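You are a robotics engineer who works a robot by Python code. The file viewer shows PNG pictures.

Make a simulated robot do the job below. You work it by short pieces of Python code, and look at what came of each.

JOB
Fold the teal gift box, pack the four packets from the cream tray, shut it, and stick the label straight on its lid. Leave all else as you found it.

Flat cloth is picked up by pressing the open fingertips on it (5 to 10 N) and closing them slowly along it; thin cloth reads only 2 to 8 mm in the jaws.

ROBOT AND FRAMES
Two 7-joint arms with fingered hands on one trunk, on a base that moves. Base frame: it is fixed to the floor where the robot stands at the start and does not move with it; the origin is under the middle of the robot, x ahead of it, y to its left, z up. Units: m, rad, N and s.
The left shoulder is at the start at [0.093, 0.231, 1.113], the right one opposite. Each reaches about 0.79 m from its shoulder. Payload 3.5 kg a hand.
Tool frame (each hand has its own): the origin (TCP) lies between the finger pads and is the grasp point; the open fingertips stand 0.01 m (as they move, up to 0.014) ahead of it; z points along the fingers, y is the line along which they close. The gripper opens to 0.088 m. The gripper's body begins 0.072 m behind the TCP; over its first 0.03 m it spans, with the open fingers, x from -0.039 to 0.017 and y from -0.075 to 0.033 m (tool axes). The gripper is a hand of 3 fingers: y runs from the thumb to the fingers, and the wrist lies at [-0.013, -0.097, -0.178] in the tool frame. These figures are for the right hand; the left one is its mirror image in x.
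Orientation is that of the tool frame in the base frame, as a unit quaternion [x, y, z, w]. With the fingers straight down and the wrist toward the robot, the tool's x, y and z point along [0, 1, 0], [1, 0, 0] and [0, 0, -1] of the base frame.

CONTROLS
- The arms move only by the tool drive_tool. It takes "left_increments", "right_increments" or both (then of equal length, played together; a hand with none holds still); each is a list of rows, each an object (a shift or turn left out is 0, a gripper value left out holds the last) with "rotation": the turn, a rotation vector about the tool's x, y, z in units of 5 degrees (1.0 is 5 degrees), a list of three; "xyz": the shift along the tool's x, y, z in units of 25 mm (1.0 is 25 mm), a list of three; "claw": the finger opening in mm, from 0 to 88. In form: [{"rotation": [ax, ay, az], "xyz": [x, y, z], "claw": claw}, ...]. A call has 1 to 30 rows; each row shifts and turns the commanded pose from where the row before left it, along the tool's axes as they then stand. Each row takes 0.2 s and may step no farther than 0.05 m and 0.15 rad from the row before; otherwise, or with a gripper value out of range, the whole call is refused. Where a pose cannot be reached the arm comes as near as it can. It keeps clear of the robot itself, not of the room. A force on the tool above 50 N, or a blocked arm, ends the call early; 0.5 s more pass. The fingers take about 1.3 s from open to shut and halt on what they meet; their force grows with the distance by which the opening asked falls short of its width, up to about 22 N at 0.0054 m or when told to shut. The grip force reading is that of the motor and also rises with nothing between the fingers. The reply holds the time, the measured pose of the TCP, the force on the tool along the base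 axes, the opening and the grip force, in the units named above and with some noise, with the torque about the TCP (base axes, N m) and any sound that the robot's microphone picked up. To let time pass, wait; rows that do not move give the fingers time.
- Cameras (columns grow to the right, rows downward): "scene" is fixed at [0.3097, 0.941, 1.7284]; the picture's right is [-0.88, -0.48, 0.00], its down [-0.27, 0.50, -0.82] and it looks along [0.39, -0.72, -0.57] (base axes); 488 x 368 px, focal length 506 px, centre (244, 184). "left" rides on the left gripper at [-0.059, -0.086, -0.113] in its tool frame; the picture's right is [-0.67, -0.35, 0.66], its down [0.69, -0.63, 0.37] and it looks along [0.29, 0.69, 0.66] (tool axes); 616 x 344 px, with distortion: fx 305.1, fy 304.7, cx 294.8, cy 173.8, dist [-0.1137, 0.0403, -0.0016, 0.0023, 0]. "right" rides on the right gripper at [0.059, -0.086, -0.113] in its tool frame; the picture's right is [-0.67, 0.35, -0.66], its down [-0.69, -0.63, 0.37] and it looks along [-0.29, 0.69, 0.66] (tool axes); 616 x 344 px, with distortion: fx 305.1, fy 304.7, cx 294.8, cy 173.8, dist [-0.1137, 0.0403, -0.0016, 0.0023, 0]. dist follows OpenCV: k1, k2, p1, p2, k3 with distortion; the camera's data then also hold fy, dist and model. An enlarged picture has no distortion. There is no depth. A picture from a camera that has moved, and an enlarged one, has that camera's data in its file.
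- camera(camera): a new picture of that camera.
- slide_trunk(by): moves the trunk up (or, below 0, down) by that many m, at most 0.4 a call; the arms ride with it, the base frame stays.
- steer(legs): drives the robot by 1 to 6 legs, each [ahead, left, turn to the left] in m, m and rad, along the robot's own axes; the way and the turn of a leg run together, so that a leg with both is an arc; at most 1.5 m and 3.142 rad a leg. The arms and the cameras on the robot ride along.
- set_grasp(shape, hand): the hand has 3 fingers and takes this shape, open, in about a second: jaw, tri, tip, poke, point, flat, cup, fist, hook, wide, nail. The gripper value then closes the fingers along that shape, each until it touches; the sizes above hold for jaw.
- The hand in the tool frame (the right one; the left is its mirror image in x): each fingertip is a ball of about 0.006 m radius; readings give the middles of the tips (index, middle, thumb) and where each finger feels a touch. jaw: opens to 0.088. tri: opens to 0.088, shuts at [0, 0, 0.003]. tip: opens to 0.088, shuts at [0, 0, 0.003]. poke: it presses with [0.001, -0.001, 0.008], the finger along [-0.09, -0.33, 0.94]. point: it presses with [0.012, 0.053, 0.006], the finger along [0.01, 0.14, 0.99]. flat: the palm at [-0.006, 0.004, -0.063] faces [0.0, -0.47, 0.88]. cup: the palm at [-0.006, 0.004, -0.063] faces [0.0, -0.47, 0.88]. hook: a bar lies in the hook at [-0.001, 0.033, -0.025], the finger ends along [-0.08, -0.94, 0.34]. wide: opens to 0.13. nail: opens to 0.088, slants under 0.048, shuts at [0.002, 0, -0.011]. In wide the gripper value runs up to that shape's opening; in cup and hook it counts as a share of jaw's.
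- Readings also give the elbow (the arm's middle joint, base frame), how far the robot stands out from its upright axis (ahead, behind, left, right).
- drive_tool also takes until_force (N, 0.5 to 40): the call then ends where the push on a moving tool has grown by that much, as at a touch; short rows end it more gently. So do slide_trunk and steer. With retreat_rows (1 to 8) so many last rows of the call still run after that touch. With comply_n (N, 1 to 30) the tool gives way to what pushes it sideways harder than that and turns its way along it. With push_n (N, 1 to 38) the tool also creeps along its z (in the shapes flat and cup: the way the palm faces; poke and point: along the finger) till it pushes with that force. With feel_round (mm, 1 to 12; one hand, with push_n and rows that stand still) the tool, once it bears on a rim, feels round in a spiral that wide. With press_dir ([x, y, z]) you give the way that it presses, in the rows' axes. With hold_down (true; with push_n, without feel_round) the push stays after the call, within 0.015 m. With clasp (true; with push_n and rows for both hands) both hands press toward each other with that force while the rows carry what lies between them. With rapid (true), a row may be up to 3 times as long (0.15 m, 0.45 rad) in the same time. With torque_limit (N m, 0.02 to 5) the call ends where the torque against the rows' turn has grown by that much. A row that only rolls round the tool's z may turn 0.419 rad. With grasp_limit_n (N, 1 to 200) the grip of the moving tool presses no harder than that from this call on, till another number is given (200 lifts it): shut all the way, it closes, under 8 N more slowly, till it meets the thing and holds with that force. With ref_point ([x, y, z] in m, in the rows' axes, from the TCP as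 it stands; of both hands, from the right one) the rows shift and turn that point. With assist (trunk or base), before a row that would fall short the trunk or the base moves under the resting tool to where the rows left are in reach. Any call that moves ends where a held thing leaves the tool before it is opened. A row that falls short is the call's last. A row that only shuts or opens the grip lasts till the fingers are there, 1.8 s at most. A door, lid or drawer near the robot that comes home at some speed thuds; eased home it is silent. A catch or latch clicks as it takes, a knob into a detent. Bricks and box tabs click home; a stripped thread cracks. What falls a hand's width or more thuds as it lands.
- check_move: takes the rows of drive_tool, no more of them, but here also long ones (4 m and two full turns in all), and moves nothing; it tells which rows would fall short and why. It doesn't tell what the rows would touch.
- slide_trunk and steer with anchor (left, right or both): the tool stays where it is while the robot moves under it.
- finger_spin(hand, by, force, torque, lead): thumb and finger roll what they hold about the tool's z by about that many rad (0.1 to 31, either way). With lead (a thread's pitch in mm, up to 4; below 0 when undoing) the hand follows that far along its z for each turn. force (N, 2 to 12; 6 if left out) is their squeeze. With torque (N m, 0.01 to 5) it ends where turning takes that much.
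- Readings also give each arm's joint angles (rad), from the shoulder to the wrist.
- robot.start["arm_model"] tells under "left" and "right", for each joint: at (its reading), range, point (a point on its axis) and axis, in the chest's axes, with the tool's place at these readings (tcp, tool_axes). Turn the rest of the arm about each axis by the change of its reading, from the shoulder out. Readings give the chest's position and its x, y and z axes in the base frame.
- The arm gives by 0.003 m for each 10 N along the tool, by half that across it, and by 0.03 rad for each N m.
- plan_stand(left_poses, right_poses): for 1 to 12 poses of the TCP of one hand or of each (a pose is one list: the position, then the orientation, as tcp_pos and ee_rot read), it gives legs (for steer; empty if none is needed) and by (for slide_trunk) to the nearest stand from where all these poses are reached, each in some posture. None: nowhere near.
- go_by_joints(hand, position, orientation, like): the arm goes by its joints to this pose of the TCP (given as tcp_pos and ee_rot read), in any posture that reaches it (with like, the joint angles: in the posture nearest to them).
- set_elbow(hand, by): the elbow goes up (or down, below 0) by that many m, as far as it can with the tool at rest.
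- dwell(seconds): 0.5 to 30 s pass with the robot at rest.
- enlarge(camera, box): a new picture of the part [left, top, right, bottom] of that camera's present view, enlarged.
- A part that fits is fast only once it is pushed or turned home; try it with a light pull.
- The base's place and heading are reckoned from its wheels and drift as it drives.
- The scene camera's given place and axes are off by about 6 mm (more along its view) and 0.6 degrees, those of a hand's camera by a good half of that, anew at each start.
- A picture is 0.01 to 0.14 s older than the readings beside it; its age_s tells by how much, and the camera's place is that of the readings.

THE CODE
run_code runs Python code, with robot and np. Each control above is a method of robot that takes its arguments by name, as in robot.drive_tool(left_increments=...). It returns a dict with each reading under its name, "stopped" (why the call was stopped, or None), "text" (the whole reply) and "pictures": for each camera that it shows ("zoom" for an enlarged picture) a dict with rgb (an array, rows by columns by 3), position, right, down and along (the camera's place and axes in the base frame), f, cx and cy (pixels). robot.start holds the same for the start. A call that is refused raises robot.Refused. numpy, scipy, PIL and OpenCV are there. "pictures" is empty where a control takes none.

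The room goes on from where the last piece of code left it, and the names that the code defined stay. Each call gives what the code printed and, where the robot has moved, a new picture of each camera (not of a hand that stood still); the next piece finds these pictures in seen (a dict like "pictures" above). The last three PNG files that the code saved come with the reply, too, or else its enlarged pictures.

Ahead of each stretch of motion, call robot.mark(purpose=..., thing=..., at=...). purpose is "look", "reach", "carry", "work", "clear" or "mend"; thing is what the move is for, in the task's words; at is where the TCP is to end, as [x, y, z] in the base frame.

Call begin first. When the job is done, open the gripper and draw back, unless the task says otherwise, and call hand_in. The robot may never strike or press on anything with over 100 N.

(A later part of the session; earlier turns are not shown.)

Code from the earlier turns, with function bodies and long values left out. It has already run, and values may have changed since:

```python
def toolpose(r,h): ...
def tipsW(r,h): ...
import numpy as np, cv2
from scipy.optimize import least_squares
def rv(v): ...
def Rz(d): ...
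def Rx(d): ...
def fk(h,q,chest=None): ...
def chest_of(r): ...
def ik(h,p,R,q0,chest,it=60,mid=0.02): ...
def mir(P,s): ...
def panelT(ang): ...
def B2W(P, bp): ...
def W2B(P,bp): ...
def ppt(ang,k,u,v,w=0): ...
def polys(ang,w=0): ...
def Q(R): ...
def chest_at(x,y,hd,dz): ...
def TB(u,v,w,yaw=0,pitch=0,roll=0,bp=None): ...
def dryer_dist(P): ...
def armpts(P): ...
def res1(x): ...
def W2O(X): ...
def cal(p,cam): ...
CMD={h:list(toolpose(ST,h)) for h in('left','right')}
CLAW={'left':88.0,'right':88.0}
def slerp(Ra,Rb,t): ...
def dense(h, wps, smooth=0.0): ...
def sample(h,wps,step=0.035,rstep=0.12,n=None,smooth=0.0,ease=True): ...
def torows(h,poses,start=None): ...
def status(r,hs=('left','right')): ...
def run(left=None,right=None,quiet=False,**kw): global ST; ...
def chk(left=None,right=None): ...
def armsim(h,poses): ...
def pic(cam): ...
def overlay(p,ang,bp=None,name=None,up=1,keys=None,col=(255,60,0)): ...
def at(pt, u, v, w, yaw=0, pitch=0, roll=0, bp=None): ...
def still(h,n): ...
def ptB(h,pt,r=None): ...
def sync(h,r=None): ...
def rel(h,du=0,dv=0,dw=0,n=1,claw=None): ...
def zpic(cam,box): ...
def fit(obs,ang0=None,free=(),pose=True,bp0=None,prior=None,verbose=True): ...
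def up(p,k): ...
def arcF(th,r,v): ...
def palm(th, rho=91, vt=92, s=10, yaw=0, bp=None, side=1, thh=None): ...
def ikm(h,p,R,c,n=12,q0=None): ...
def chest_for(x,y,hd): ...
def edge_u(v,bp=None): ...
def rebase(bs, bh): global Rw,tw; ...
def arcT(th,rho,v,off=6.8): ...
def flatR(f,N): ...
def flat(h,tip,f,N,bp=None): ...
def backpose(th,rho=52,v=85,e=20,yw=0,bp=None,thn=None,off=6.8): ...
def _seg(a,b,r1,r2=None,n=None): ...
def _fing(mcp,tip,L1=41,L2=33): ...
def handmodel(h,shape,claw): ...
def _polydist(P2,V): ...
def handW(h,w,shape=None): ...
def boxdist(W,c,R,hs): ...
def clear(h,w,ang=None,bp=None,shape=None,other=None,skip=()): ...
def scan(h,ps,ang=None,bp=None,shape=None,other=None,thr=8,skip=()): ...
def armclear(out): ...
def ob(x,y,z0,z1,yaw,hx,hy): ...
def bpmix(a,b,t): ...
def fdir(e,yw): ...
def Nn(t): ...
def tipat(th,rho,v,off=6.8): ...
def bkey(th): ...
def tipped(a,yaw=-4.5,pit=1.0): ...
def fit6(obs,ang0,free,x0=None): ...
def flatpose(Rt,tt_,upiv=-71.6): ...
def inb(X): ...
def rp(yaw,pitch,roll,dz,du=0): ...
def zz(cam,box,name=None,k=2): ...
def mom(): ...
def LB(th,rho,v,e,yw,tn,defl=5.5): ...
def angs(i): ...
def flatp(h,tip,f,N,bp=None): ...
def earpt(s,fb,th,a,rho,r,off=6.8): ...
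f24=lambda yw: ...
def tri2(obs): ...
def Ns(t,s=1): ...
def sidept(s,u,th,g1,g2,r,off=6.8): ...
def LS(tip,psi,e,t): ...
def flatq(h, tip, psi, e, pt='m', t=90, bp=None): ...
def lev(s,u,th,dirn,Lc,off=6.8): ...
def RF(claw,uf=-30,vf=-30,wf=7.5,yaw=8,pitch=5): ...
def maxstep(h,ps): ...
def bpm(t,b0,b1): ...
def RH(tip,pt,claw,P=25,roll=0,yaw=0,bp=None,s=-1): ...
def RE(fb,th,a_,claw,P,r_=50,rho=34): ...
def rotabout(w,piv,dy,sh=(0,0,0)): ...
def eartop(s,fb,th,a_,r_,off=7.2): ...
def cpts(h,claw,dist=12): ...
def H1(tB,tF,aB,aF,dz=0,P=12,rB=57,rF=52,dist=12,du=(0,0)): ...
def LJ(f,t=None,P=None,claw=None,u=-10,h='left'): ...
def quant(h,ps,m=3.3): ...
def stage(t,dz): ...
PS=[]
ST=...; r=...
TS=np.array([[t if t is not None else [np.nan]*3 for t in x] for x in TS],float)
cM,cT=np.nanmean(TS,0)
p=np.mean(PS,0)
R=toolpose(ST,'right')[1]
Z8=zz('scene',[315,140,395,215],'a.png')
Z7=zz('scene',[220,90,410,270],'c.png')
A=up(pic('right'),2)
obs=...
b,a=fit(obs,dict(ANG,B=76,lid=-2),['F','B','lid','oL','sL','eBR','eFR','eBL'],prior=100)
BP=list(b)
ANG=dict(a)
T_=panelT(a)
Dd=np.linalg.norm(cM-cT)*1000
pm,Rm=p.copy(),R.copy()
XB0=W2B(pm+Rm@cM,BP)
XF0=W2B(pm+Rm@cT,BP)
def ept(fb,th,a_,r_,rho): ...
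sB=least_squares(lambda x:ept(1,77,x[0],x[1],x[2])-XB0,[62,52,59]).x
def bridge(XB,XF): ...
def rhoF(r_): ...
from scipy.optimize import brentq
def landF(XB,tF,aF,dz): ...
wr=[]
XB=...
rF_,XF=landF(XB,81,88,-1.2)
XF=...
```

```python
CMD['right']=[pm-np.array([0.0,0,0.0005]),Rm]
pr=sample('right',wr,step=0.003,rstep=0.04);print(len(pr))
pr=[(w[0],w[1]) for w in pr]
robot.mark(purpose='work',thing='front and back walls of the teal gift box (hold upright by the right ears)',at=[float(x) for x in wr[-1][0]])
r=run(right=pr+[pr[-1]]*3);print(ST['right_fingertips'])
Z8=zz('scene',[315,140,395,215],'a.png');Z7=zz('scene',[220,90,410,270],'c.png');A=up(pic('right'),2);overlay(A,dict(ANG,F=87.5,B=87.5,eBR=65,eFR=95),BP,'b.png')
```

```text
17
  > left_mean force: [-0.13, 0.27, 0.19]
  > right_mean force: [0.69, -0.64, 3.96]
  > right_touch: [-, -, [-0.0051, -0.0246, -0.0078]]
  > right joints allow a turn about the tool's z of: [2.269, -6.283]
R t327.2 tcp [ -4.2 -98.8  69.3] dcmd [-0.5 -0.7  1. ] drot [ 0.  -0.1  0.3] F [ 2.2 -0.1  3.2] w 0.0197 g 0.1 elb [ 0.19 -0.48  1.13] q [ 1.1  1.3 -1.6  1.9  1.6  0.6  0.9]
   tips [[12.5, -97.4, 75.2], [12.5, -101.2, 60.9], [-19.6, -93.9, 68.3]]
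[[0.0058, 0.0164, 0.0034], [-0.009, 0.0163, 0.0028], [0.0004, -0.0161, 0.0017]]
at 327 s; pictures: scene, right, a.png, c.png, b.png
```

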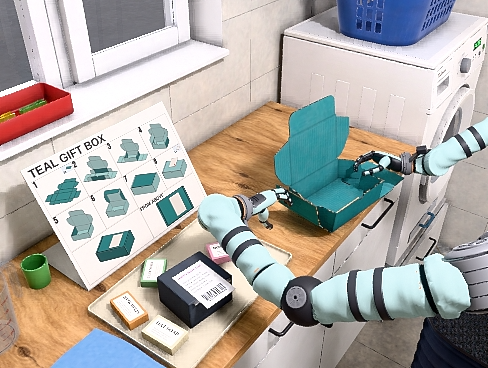

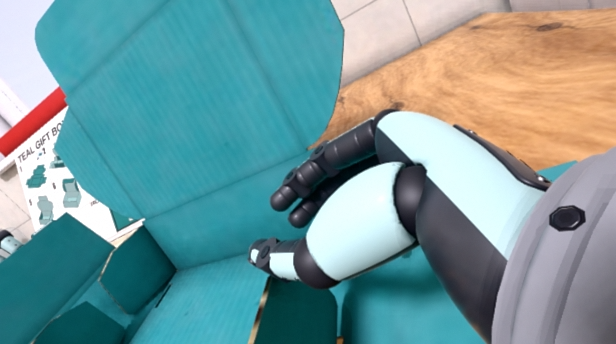

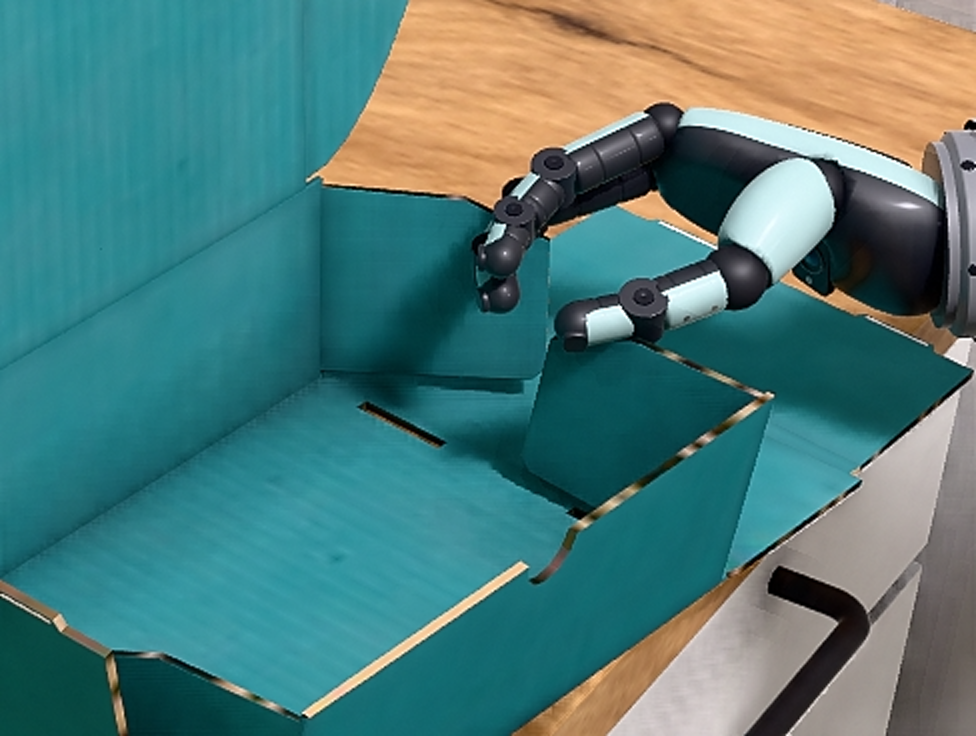

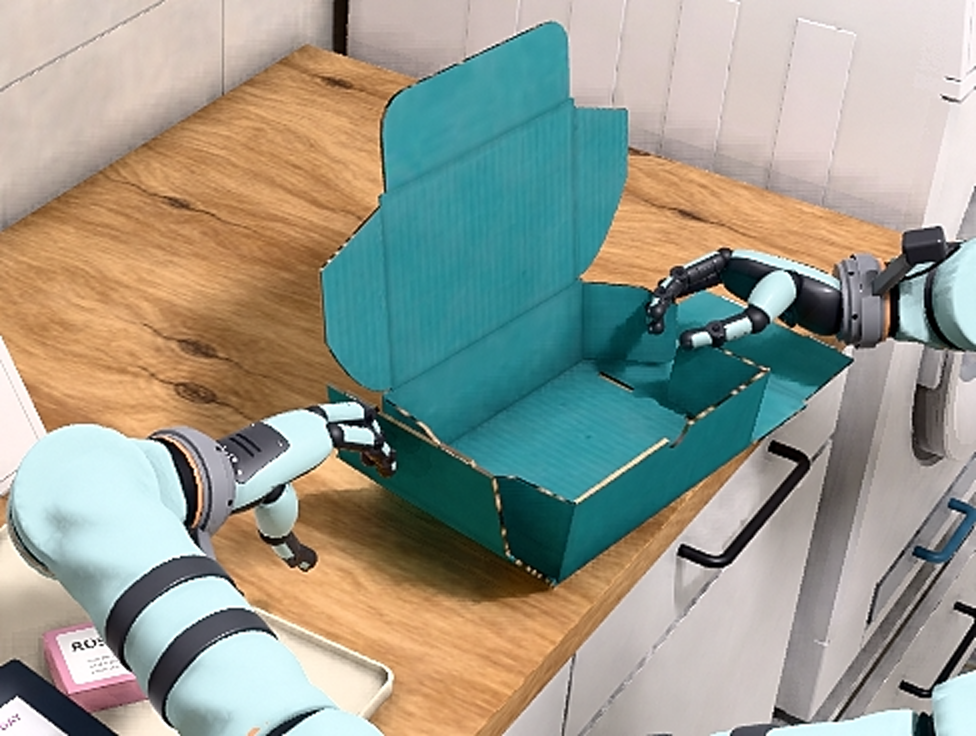

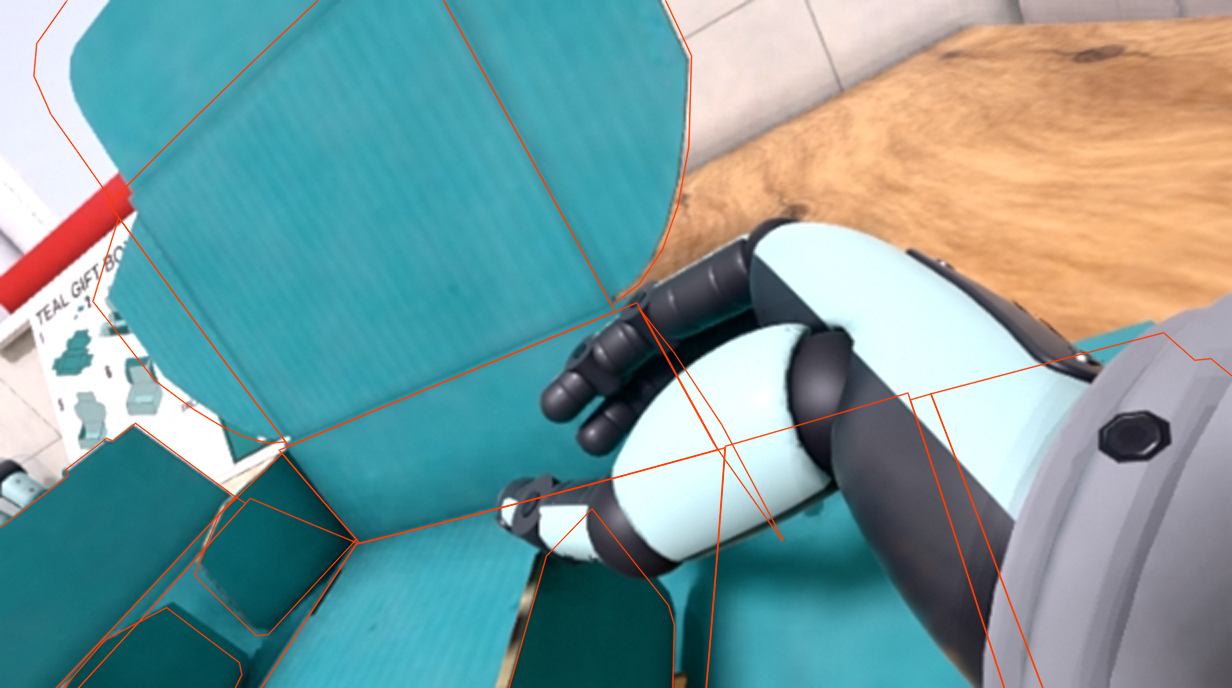

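```python
B=up(pic('left'),2)
obs=[(A,'B',(140.2,97.2,0),289,437),(A,'iL',(66,250,0),135,425),(A,'lid',(253,157,0),106,296),(A,'lid',(203,-157,0),689,57),(A,'lid',(280,97.2,0),130,193),(A,'eBL',(122,173,0),198,565),(A,'eFR',(-135.5,-148,0),533,566),
(Z7,'lid',(253,157,0),320,270),(Z7,'lid',(253,-157,0),627,109),(Z7,'iL',(66,250,0),327,385),(Z7,'iL',(-66,250,0),495,477),(Z7,'base',(-71.6,109,0),555,584),(Z7,'F',(-140,106,0),574,503),(Z7,'iR',(66,-250,0),706,293),(Z7,'iR',(-66,-250,0),852,361),
(Z8,'F',(-140,-106,0),772,397),(Z8,'F',(-140,106,0),304,716),(Z8,'eFR',(-122,-173,0),553,341),(Z8,'B',(140.2,-97.2,0),308,180),(Z8,'base',(38,-102.3,0),402,424),(Z8,'eBR',(135.5,-148,0),462,197),(Z8,'eBR',(122,-173,0),549,238),(Z8,'eBR',(76,-172,0),540,376),(Z8,'base',(-71.6,-109,0),725,576),(Z8,'eFL',(-135.5,148,0),160,654)]
b,a=fit(obs,dict(ANG,B=85,F=86,lid=-2,eFR=95),['F','B','lid','oL','sL','eBR','eFR','eBL','eFL'],prior=100);BP=list(b);ANG=dict(a)
for k,pt in(('eBL',(135.5,148)),('eFL',(-135.5,148))): print(k,ppt(dict(a,eBL=90,eFL=90),k,*pt).round(1))
```

```text
pose [  0.6131  -0.1743 -18.0082   0.8806] d [0.8 0.8 0.1] ang {'F': 85.1, 'B': 83.5, 'eBL': 80.8, 'eFL': 82.3, 'oL': 44.5, 'sL': 18.9, 'iL': 13.0, 'lid': -1.1, 'eBR': 55.8, 'eFR': 95.5} res [ 2.3  1.7  0.1 -0.6  1.4 -0.7  0.5 -0.2 -0.5  2.5 -0.1 -1.2 -0.  -1.6  0.1  0.5  0.4 -0.2  0.7 -0.2 -0.8  0.7 -1.1  1.2  0.6 -0.1 -3.  -0.6  0.8  0.6  0.6
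 -1.2  0.3  0.2 -0.6 -0.2 -0.8  2.8 -0.   1.4  1.6  0.   1.   0.6  0.8 -0.5 -0.  -0.   0.5  0.5]
eBL [ 36.8 105.7  68.3]
eFL [-34.9 105.7  67.3]
at 327 s; pictures: none, as the robot has not moved
```

```python
q,Q=CMD['right'];XB=W2B(q+Q@cM,BP);XF=W2B(q+Q@cT,BP);print(XB,XF)
pm,Rm=q.copy(),Q.copy()
w=bridge(XB+[-1.0,-1.0,-2.8],XF+[0.6,2.8,-1.8])
pr=[(x[0],x[1]) for x in sample('right',[w],n=3)]
r=run(right=pr+[pr[-1]]*4);print(ST['right_fingertips'])
Z8=zz('scene',[315,140,395,215],'a.png');Z7=zz('scene',[220,90,410,270],'c.png');A=up(pic('right'),2);overlay(A,dict(ANG,F=87,B=86.5),BP,'b.png')
```

```text
[  26.7047 -128.0207   59.7401] [ -30.6386 -102.8621   62.9485]
[ 1.3  0.6 -2.2  0.5  0.8 -3.8] res 0.2
  > left_mean force: [-0.11, 0.03, 0.05]
  > right_mean force: [2.26, -0.89, 7.34]
  > right_touch: [-, [-0.0148, 0.0401, -0.026], [-0.0056, -0.024, -0.007]]
  > right joints allow a turn about the tool's z of: [2.269, -6.283]
R t328.9 tcp [ -2.5 -98.   68.4] dcmd [0.8 0.1 2.3] drot [-0.2  0.   0.2] F [3.1 0.1 8.1] w 0.0193 g 0.1 elb [ 0.19 -0.48  1.13] q [ 1.1  1.3 -1.6  1.9  1.8  0.6  0.7]
   tips [[14.3, -97.8, 74.1], [12.2, -101.1, 60.1], [-17.6, -92.1, 67.6]]
[[0.0058, 0.0164, 0.0034], [-0.0086, 0.0146, 0.0027], [0.0004, -0.0161, 0.0017]]
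at 329 s; pictures: scene, right, a.png, c.png, b.png
```

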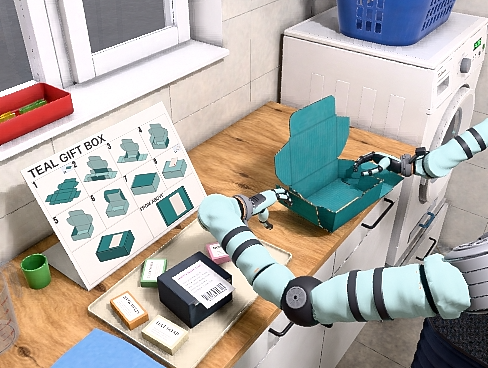

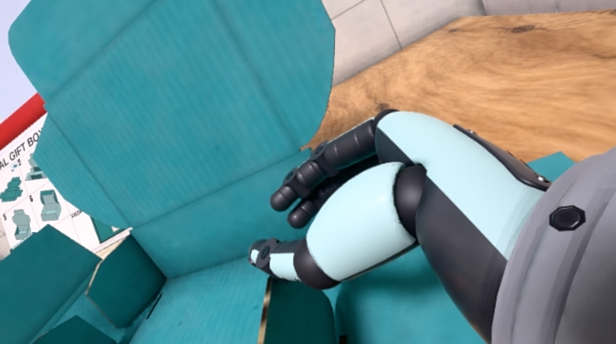

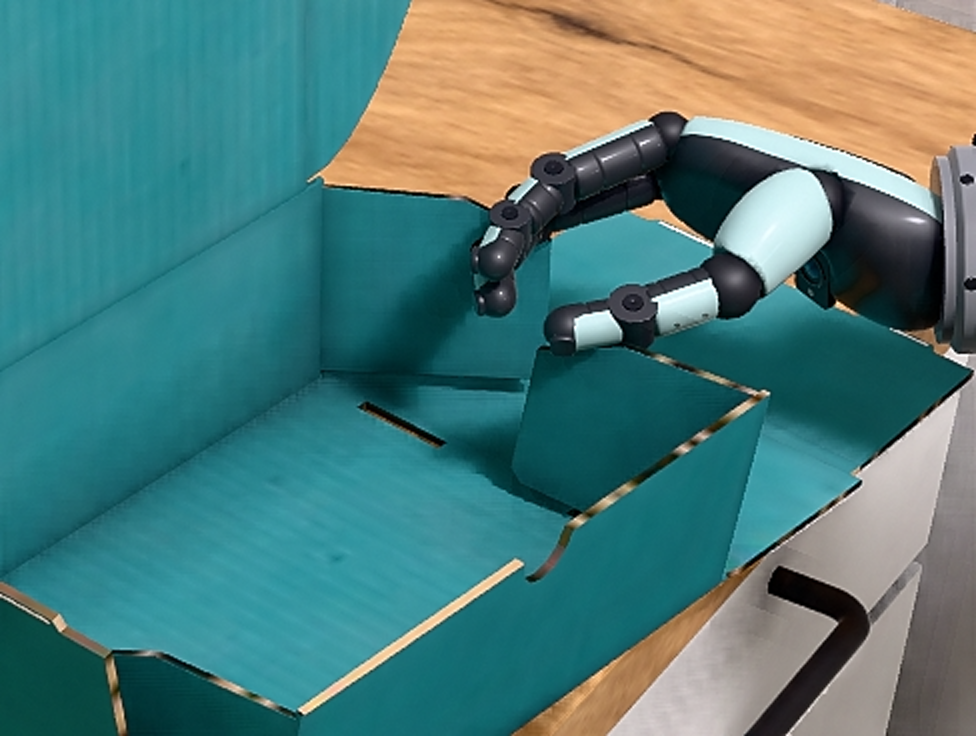

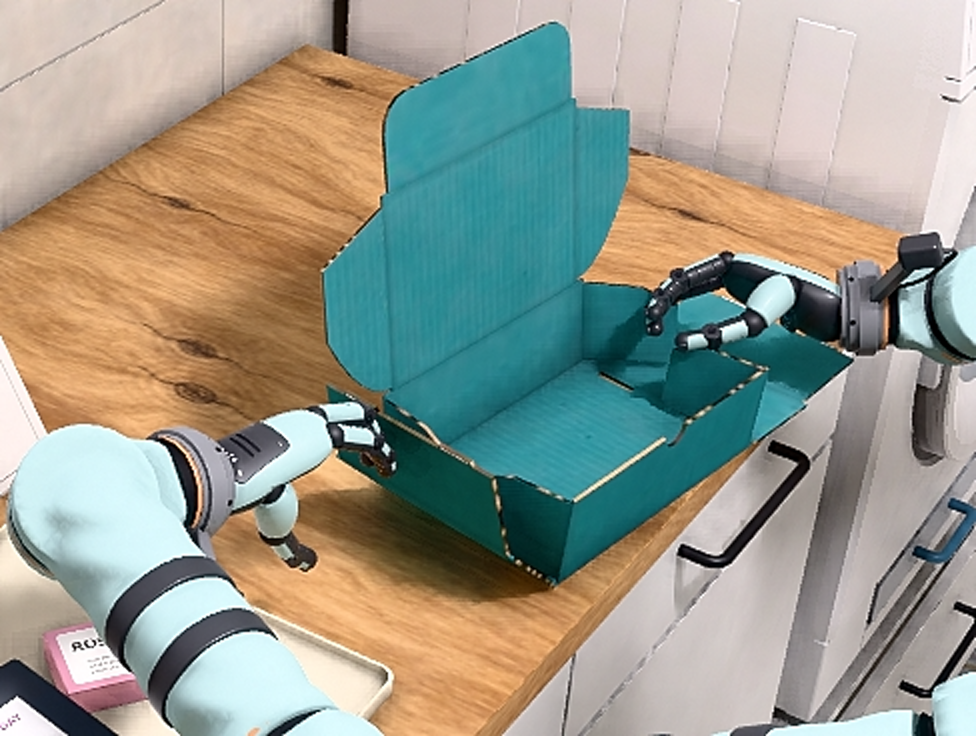

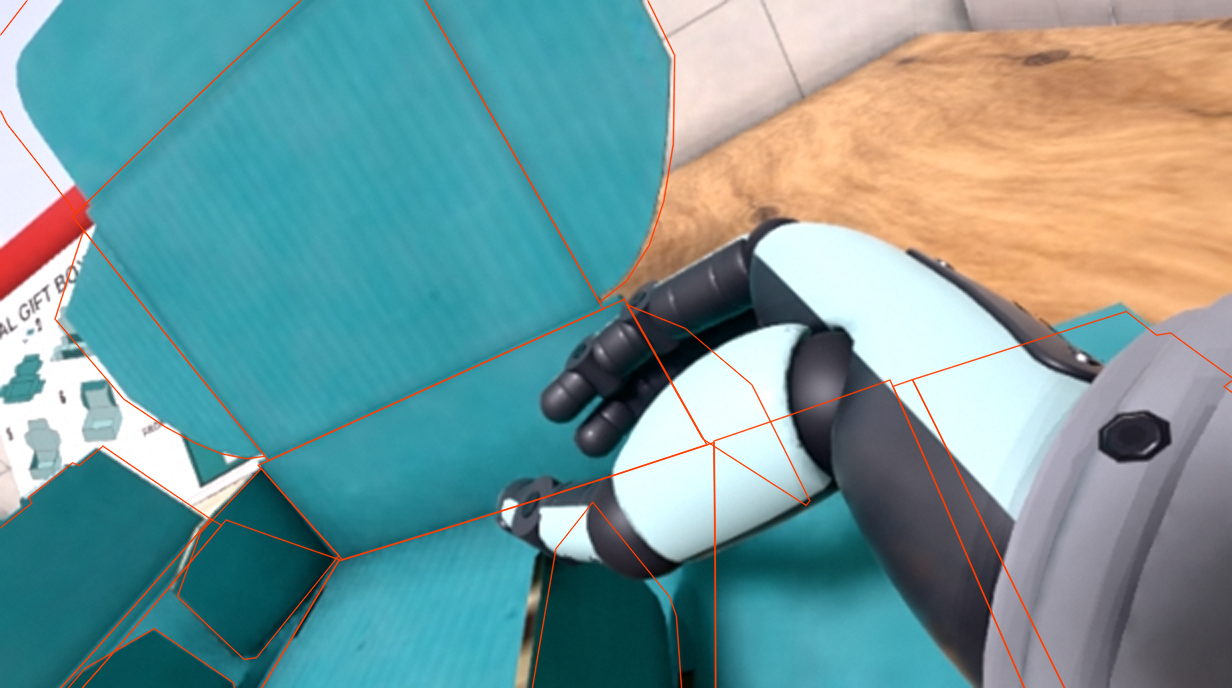

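```python
ANG.update(F=86.3,B=84.2,eFR=100)
sync('left');print(W2B(tipsW(ST,'left'),BP).round(1))
def fpt(th,g,r_,k=0.55): return sidept(1,0,th,k*g,(1-k)*g,r_)[1:]
def LJs(th,g,r_,P,claw=42,u=-8,h='left'): return LJ(fpt(th,g,r_),P=P,claw=claw,u=u,h=h)
KS=[(45,32,51,36),(60,35,52,36),(76,38,52,37),(89,44,50,38),(91,58,45,35),(91,74,40,31)]
wl=[LJ((190,102),P=36,claw=42,u=-4)]+[LJs(*k) for k in KS]
RHm=handW('right',list(toolpose(ST,'right'))+[20],'jaw')
for w,k in zip(wl[1:],KS):
    Hh=handW('left',w,'jaw');print(k,W2B(Hh['index'][0][-1],BP).round(),W2B(Hh['thumb'][0][-1],BP).round(),end=' ')
    scan('left',[w],dict(ANG,oL=k[0],sL=.55*k[1],iL=.45*k[1],eBL=max(80,k[0]),eFL=max(80,k[0])),shape='jaw',other=RHm,thr=10)
p1=[(CMD['left'][0]*0.5+wl[0][0]*0.5,slerp(CMD['left'][1],wl[0][1],.5),48.),wl[0]]
CMDs=dict(CMD);CL=dict(CLAW);CMD['left']=[wl[0][0],wl[0][1]];CLAW['left']=42.
p2=sample('left',wl[1:],step=0.011,rstep=0.06,smooth=0.01);CMD.update(CMDs);CLAW.update(CL)
armclear(armsim('left',p1+p2));chk(left=p1+p2);print(maxstep('left',p1+p2))
robot.mark(purpose='work',thing='left side wall of the teal gift box (roll it over the ears)',at=[float(x) for x in wl[-1][0]])
r=run(left=p1+p2+[p2[-1]]*2);print(ST['left_fingertips'])
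an=dict(ANG,oL=91,sL=41,iL=33,eBL=92,eFL=92)
Z7=zz('scene',[270,130,400,235],'a.png');A=up(pic('right'),2);overlay(A,an,BP,'b.png');B=up(pic('left'),2);overlay(B,an,BP,'c.png')
```

```text
[[ -0.9 194.2  98.8]
 [ 13.1 193.5  98.6]
 [  7.8 253.   57.7]]
(45, 32, 51, 36) [-13. 179. 103.] [ -8. 223.  71.] left near: middle-iL -4@0, index-iL -3@0
(60, 35, 52, 36) [-13. 147. 118.] [ -8. 191.  87.] left near: middle-iL -0@0, index-iL 0@0
(76, 38, 52, 37) [-13. 110. 123.] [ -8. 154.  91.] left near: middle-iL -0@0, index-iL -0@0
(89, 44, 50, 38) [-13.  78. 116.] [ -8. 122.  83.] left near: middle-iL -0@0, index-iL 0@0, thumb-sL 9@0, thumb-iL 9@0
(91, 58, 45, 35) [-13.  69. 103.] [ -8. 114.  72.] left near: middle-iL -0@0, index-iL 0@0, thumb-oL 0@0, thumb-sL 0@0, thumb-iL 3@0
(91, 74, 40, 31) [-13.  66.  90.] [ -8. 113.  63.] left near: thumb-oL -1@0, middle-iL -0@0, index-iL -0@0, thumb-sL 1@0, thumb-eFL 5@0, thumb-iL 8@0
left max err 0.000 end q [ 1.   0.4 -0.4  1.3  2.2 -1.5 -0.6] elbow [0.49 0.26 0.99] dryer 0.730
  arm clearance {'disp': (34, 0), 'label': (35, 0)}
16 rows; every row is in reach
left fingertips at the last pose, as now bent (base frame): [[0.618, -0.115, 0.975], [0.631, -0.12, 0.975], [0.642, -0.058, 0.939]]
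(np.float64(0.010946478653847137), np.float64(0.055990074317357405))
  > left_mean force: [0.28, -0.32, 2.73]
  > left_touch: [-, [0.0069, 0.0278, 0.0102], -]
  > right_mean force: [-0.18, 0.29, 0.0]
  > left joints allow a turn about the tool's z of: [3.491, -2.618]
L t332.6 tcp [-7.2 90.2 81.2] dcmd [ 0.8 -0.7  2.5] drot [-0.2  0.2 -0.1] F [-0.5  0.2  2.3] w 0.0425 g 0.1 elb [0.5  0.28 1.  ] q [ 1.   0.5 -0.5  1.3  2.2 -1.4 -0.7]
   tips [[-12.6, 64.8, 92.5], [3.1, 64.8, 92.7], [-6.9, 112.8, 63.8]]
[[-0.0054, 0.0276, 0.0035], [0.0103, 0.0277, 0.0033], [0.0003, -0.0284, 0.0031]]
at 333 s; pictures: scene, left, a.png, b.png, c.png
```

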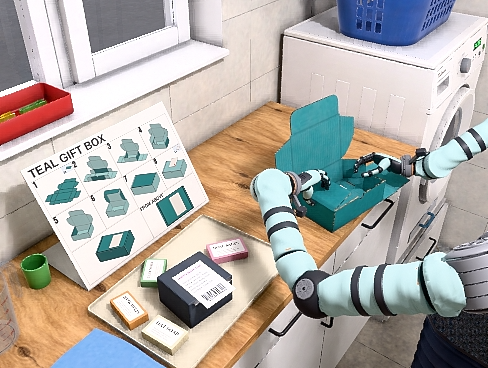

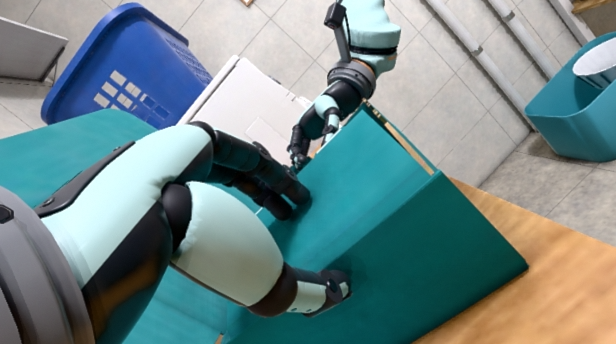

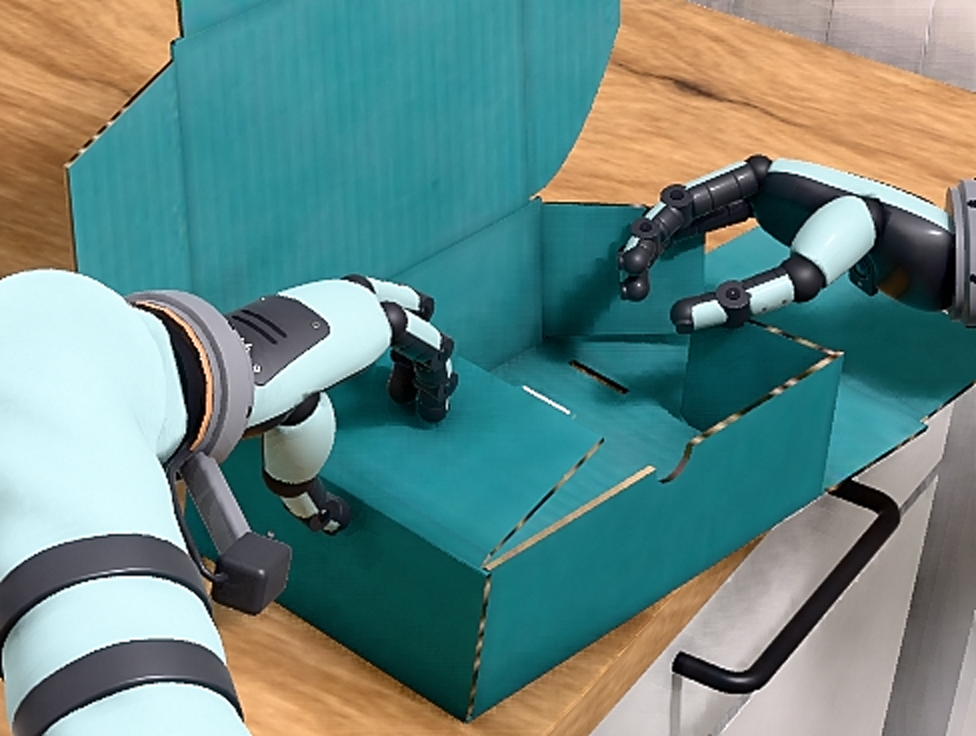

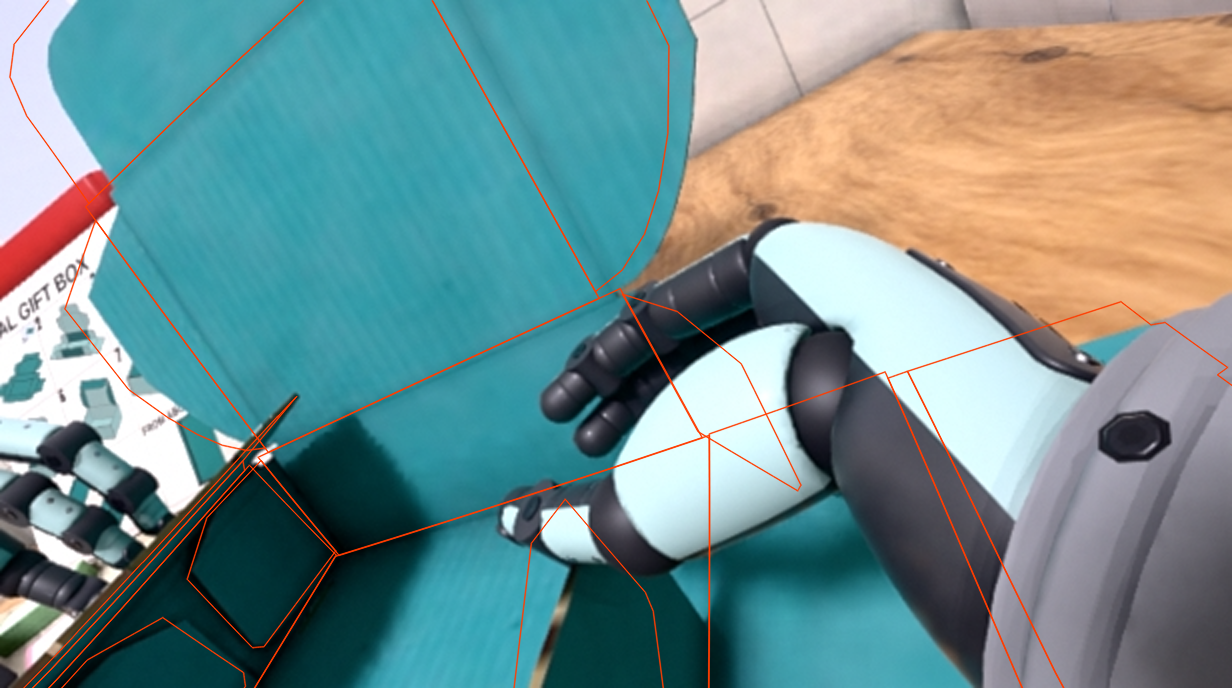

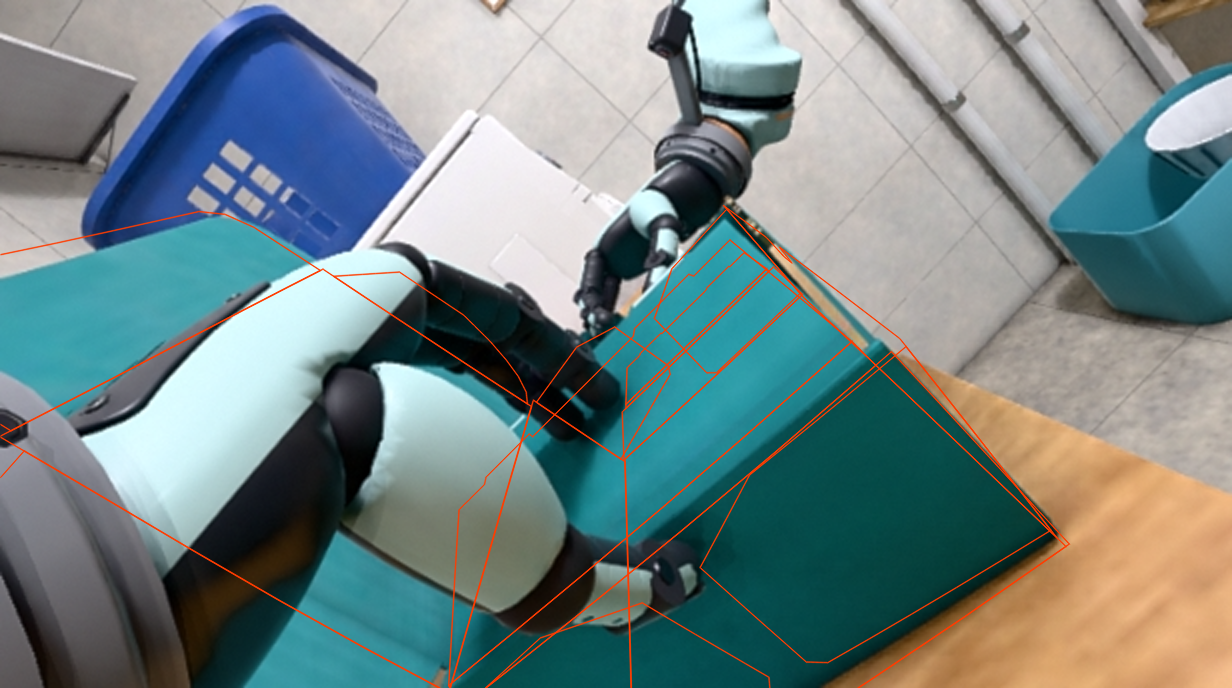

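```python
r=robot.dwell(seconds=0.5);ST=r;status(r)
Z8=zz('scene',[315,140,395,215],'a.png');Zr=zz('right',[0,170,220,344],'b.png');Z9=zz('scene',[220,90,410,270],'c.png')
```

```text
> left_mean force: [0.43, -0.22, 3.14]
  > left_touch: [-, [0.0073, 0.0258, 0.0101], -]
  > right_mean force: [0.19, 0.13, 0.18]
L t333.3 tcp [-7.1 90.1 81.2] dcmd [ 0.9 -0.8  2.5] drot [-0.2  0.2 -0.1] F [0.5 0.4 2.8] w 0.0417 g 0.0 elb [0.5  0.28 1.  ] q [ 1.   0.5 -0.5  1.3  2.2 -1.4 -0.7]
   tips [[-12.6, 64.7, 92.5], [1.9, 66.3, 92.7], [-6.8, 112.7, 63.8]]
R t333.3 tcp [ -3.5 -97.8  67. ] dcmd [-0.2  0.3  0.9] drot [-0.1  0.1  0.1] F [-0.7  0.3  0.5] w 0.0178 g 0.0 elb [ 0.2  -0.48  1.13] q [ 1.1  1.3 -1.6  1.9  1.8  0.6  0.7]
   tips [[13.3, -97.6, 72.7], [11.2, -100.9, 58.7], [-18.9, -90.7, 64.6]]
at 333 s; pictures: scene, a.png, b.png, c.png
```

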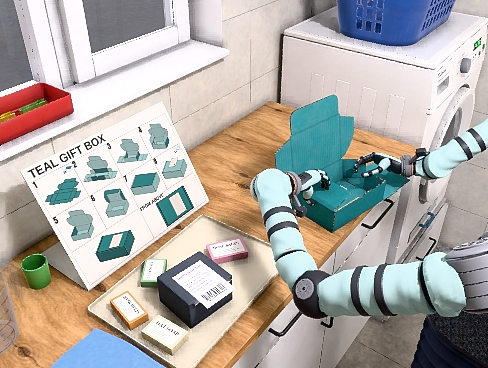

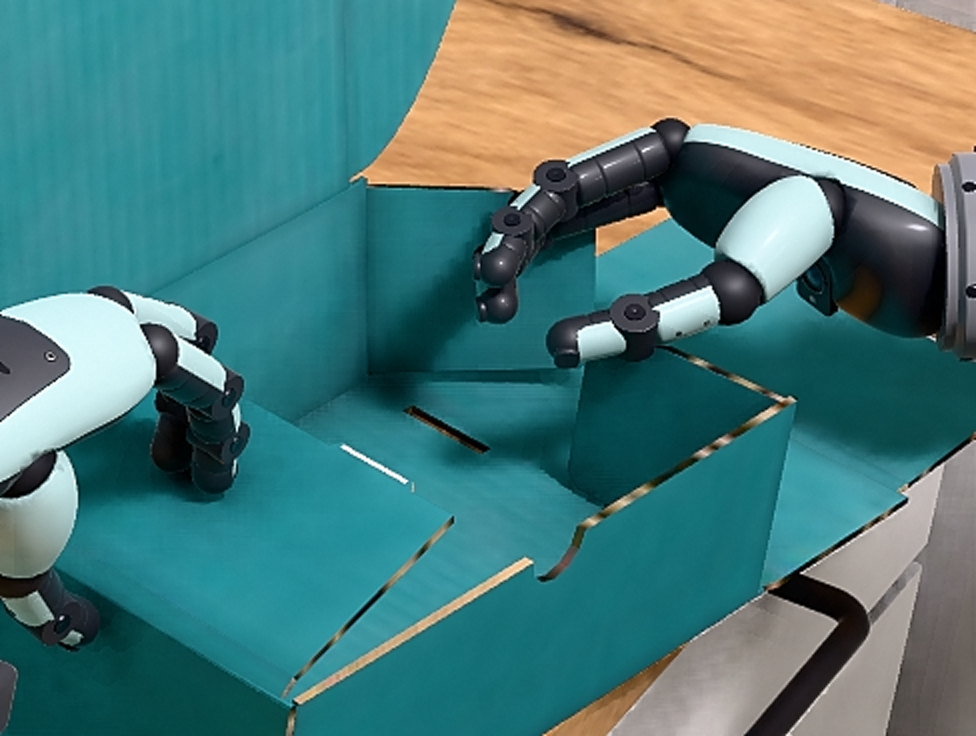

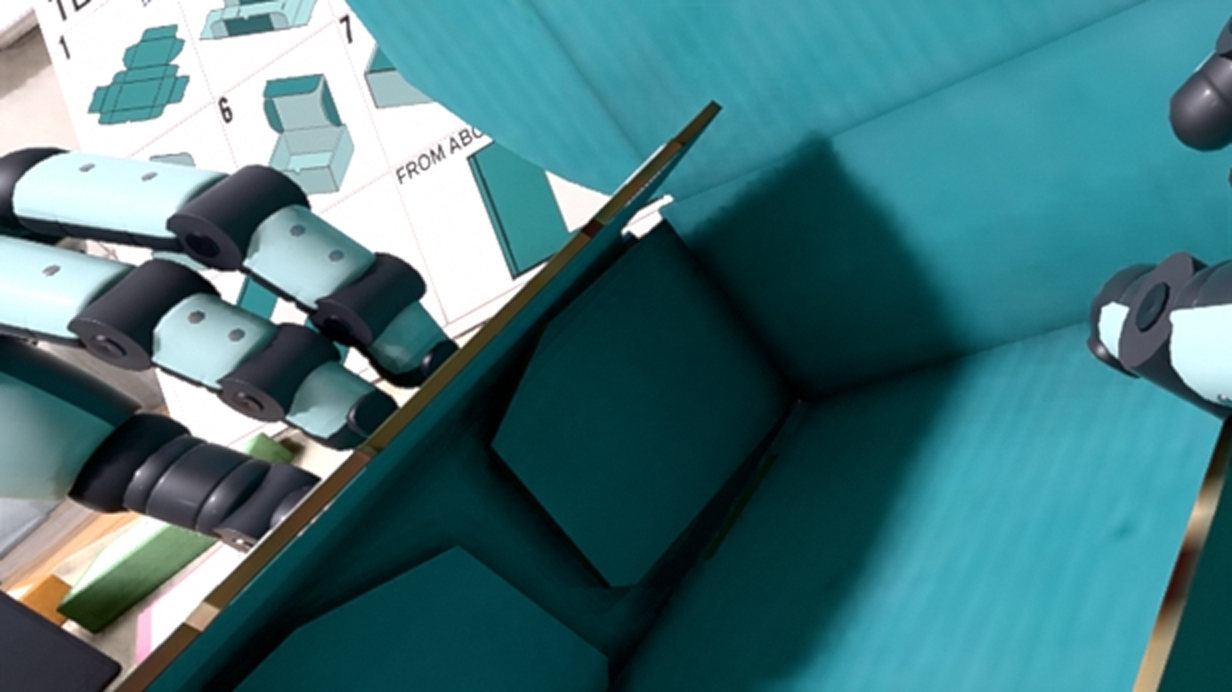

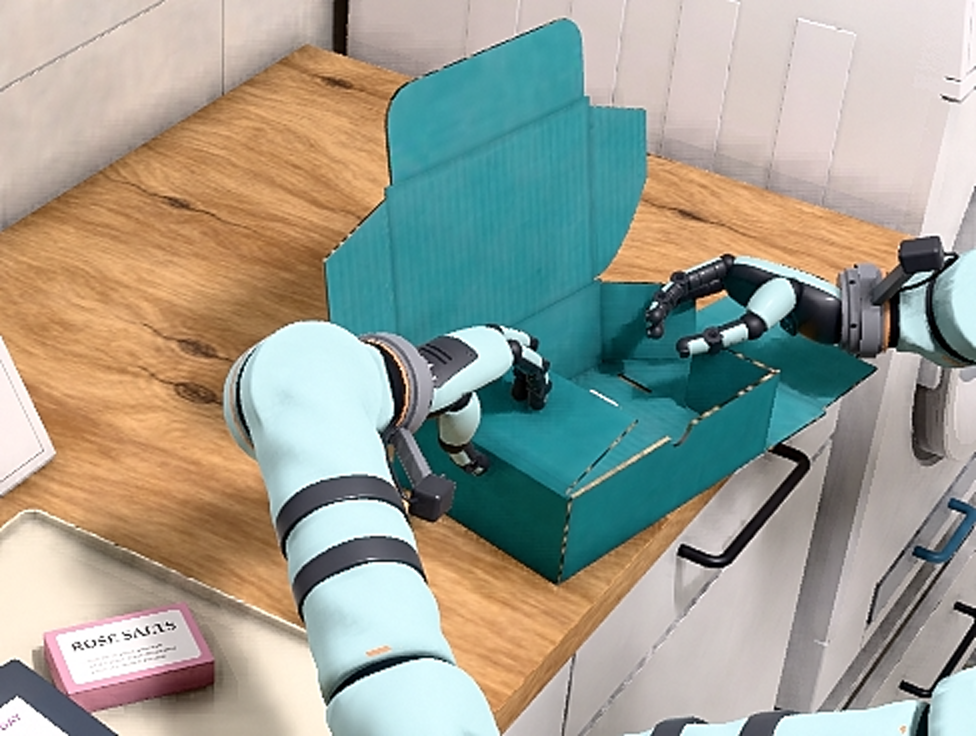

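```python
import inspect, os
obs=[(Z8,'F',(-140,-106,0),795,401),(Z8,'F',(-140,106,0),296,703),(Z8,'base',(38,-102.3,0),446,429),(Z8,'base',(-71.6,-109,0),764,590),(Z8,'B',(140.2,-97.2,0),355,178),(Z8,'iL',(-66,250,0),453,519),
(Z9,'lid',(253,157,0),324,262),(Z9,'lid',(253,-157,0),645,109),(Z9,'base',(-71.6,109,0),559,583),(Z9,'iR',(-66,-250,0),876,368),
(B,'iL',(-66,250,0),728,200),(B,'base',(-71.6,109,0),1058,535),(B,'oL',(-73,177.4,0),880,347),
(A,'lid',(253,157,0),90,296),(A,'lid',(203,-157,0),695,40),(A,'iL',(66,250,0),297,396)]
a0=dict(ANG);a0.update(oL=92,sL=38,iL=32,F=88,B=83)
bpn,an=fit(obs,a0,free=('F','B','oL','sL','iL','lid'))
print(edge_u(-250,bpn),edge_u(0,bpn),edge_u(109,bpn))
overlay(Z9,an,bpn,'o1.png');overlay(A,an,bpn,'o2.png');overlay(B,an,bpn,'o3.png');
```

```text
pose [  0.6051  -0.1782 -20.525    0.8806] d [-7.9 -3.9 -2.5] ang {'F': 90.2, 'B': 82.6, 'eBL': 80.8, 'eFL': 82.3, 'oL': 92.0, 'sL': 16.4, 'iL': 54.0, 'lid': -2.6, 'eBR': 55.8, 'eFR': 100.0} res [ 0.1 -1.6  0.8  0.1  0.3  1.3 -0.1 -0.5 -1.2  3.6  0.4 -1.4  0.3 -0.1 -0.1 -0.3 -0.5  1.1  0.1  1.3  0.5  5.3  0.9 -0.3  1.7 -1.6 -0.1 -0.7  1.2 -2.2 -1.3
 -2.7]
-23.436629576866203 -75.32278607343595 -97.9451503059404
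at 333 s; pictures: o1.png, o2.png, o3.png
```

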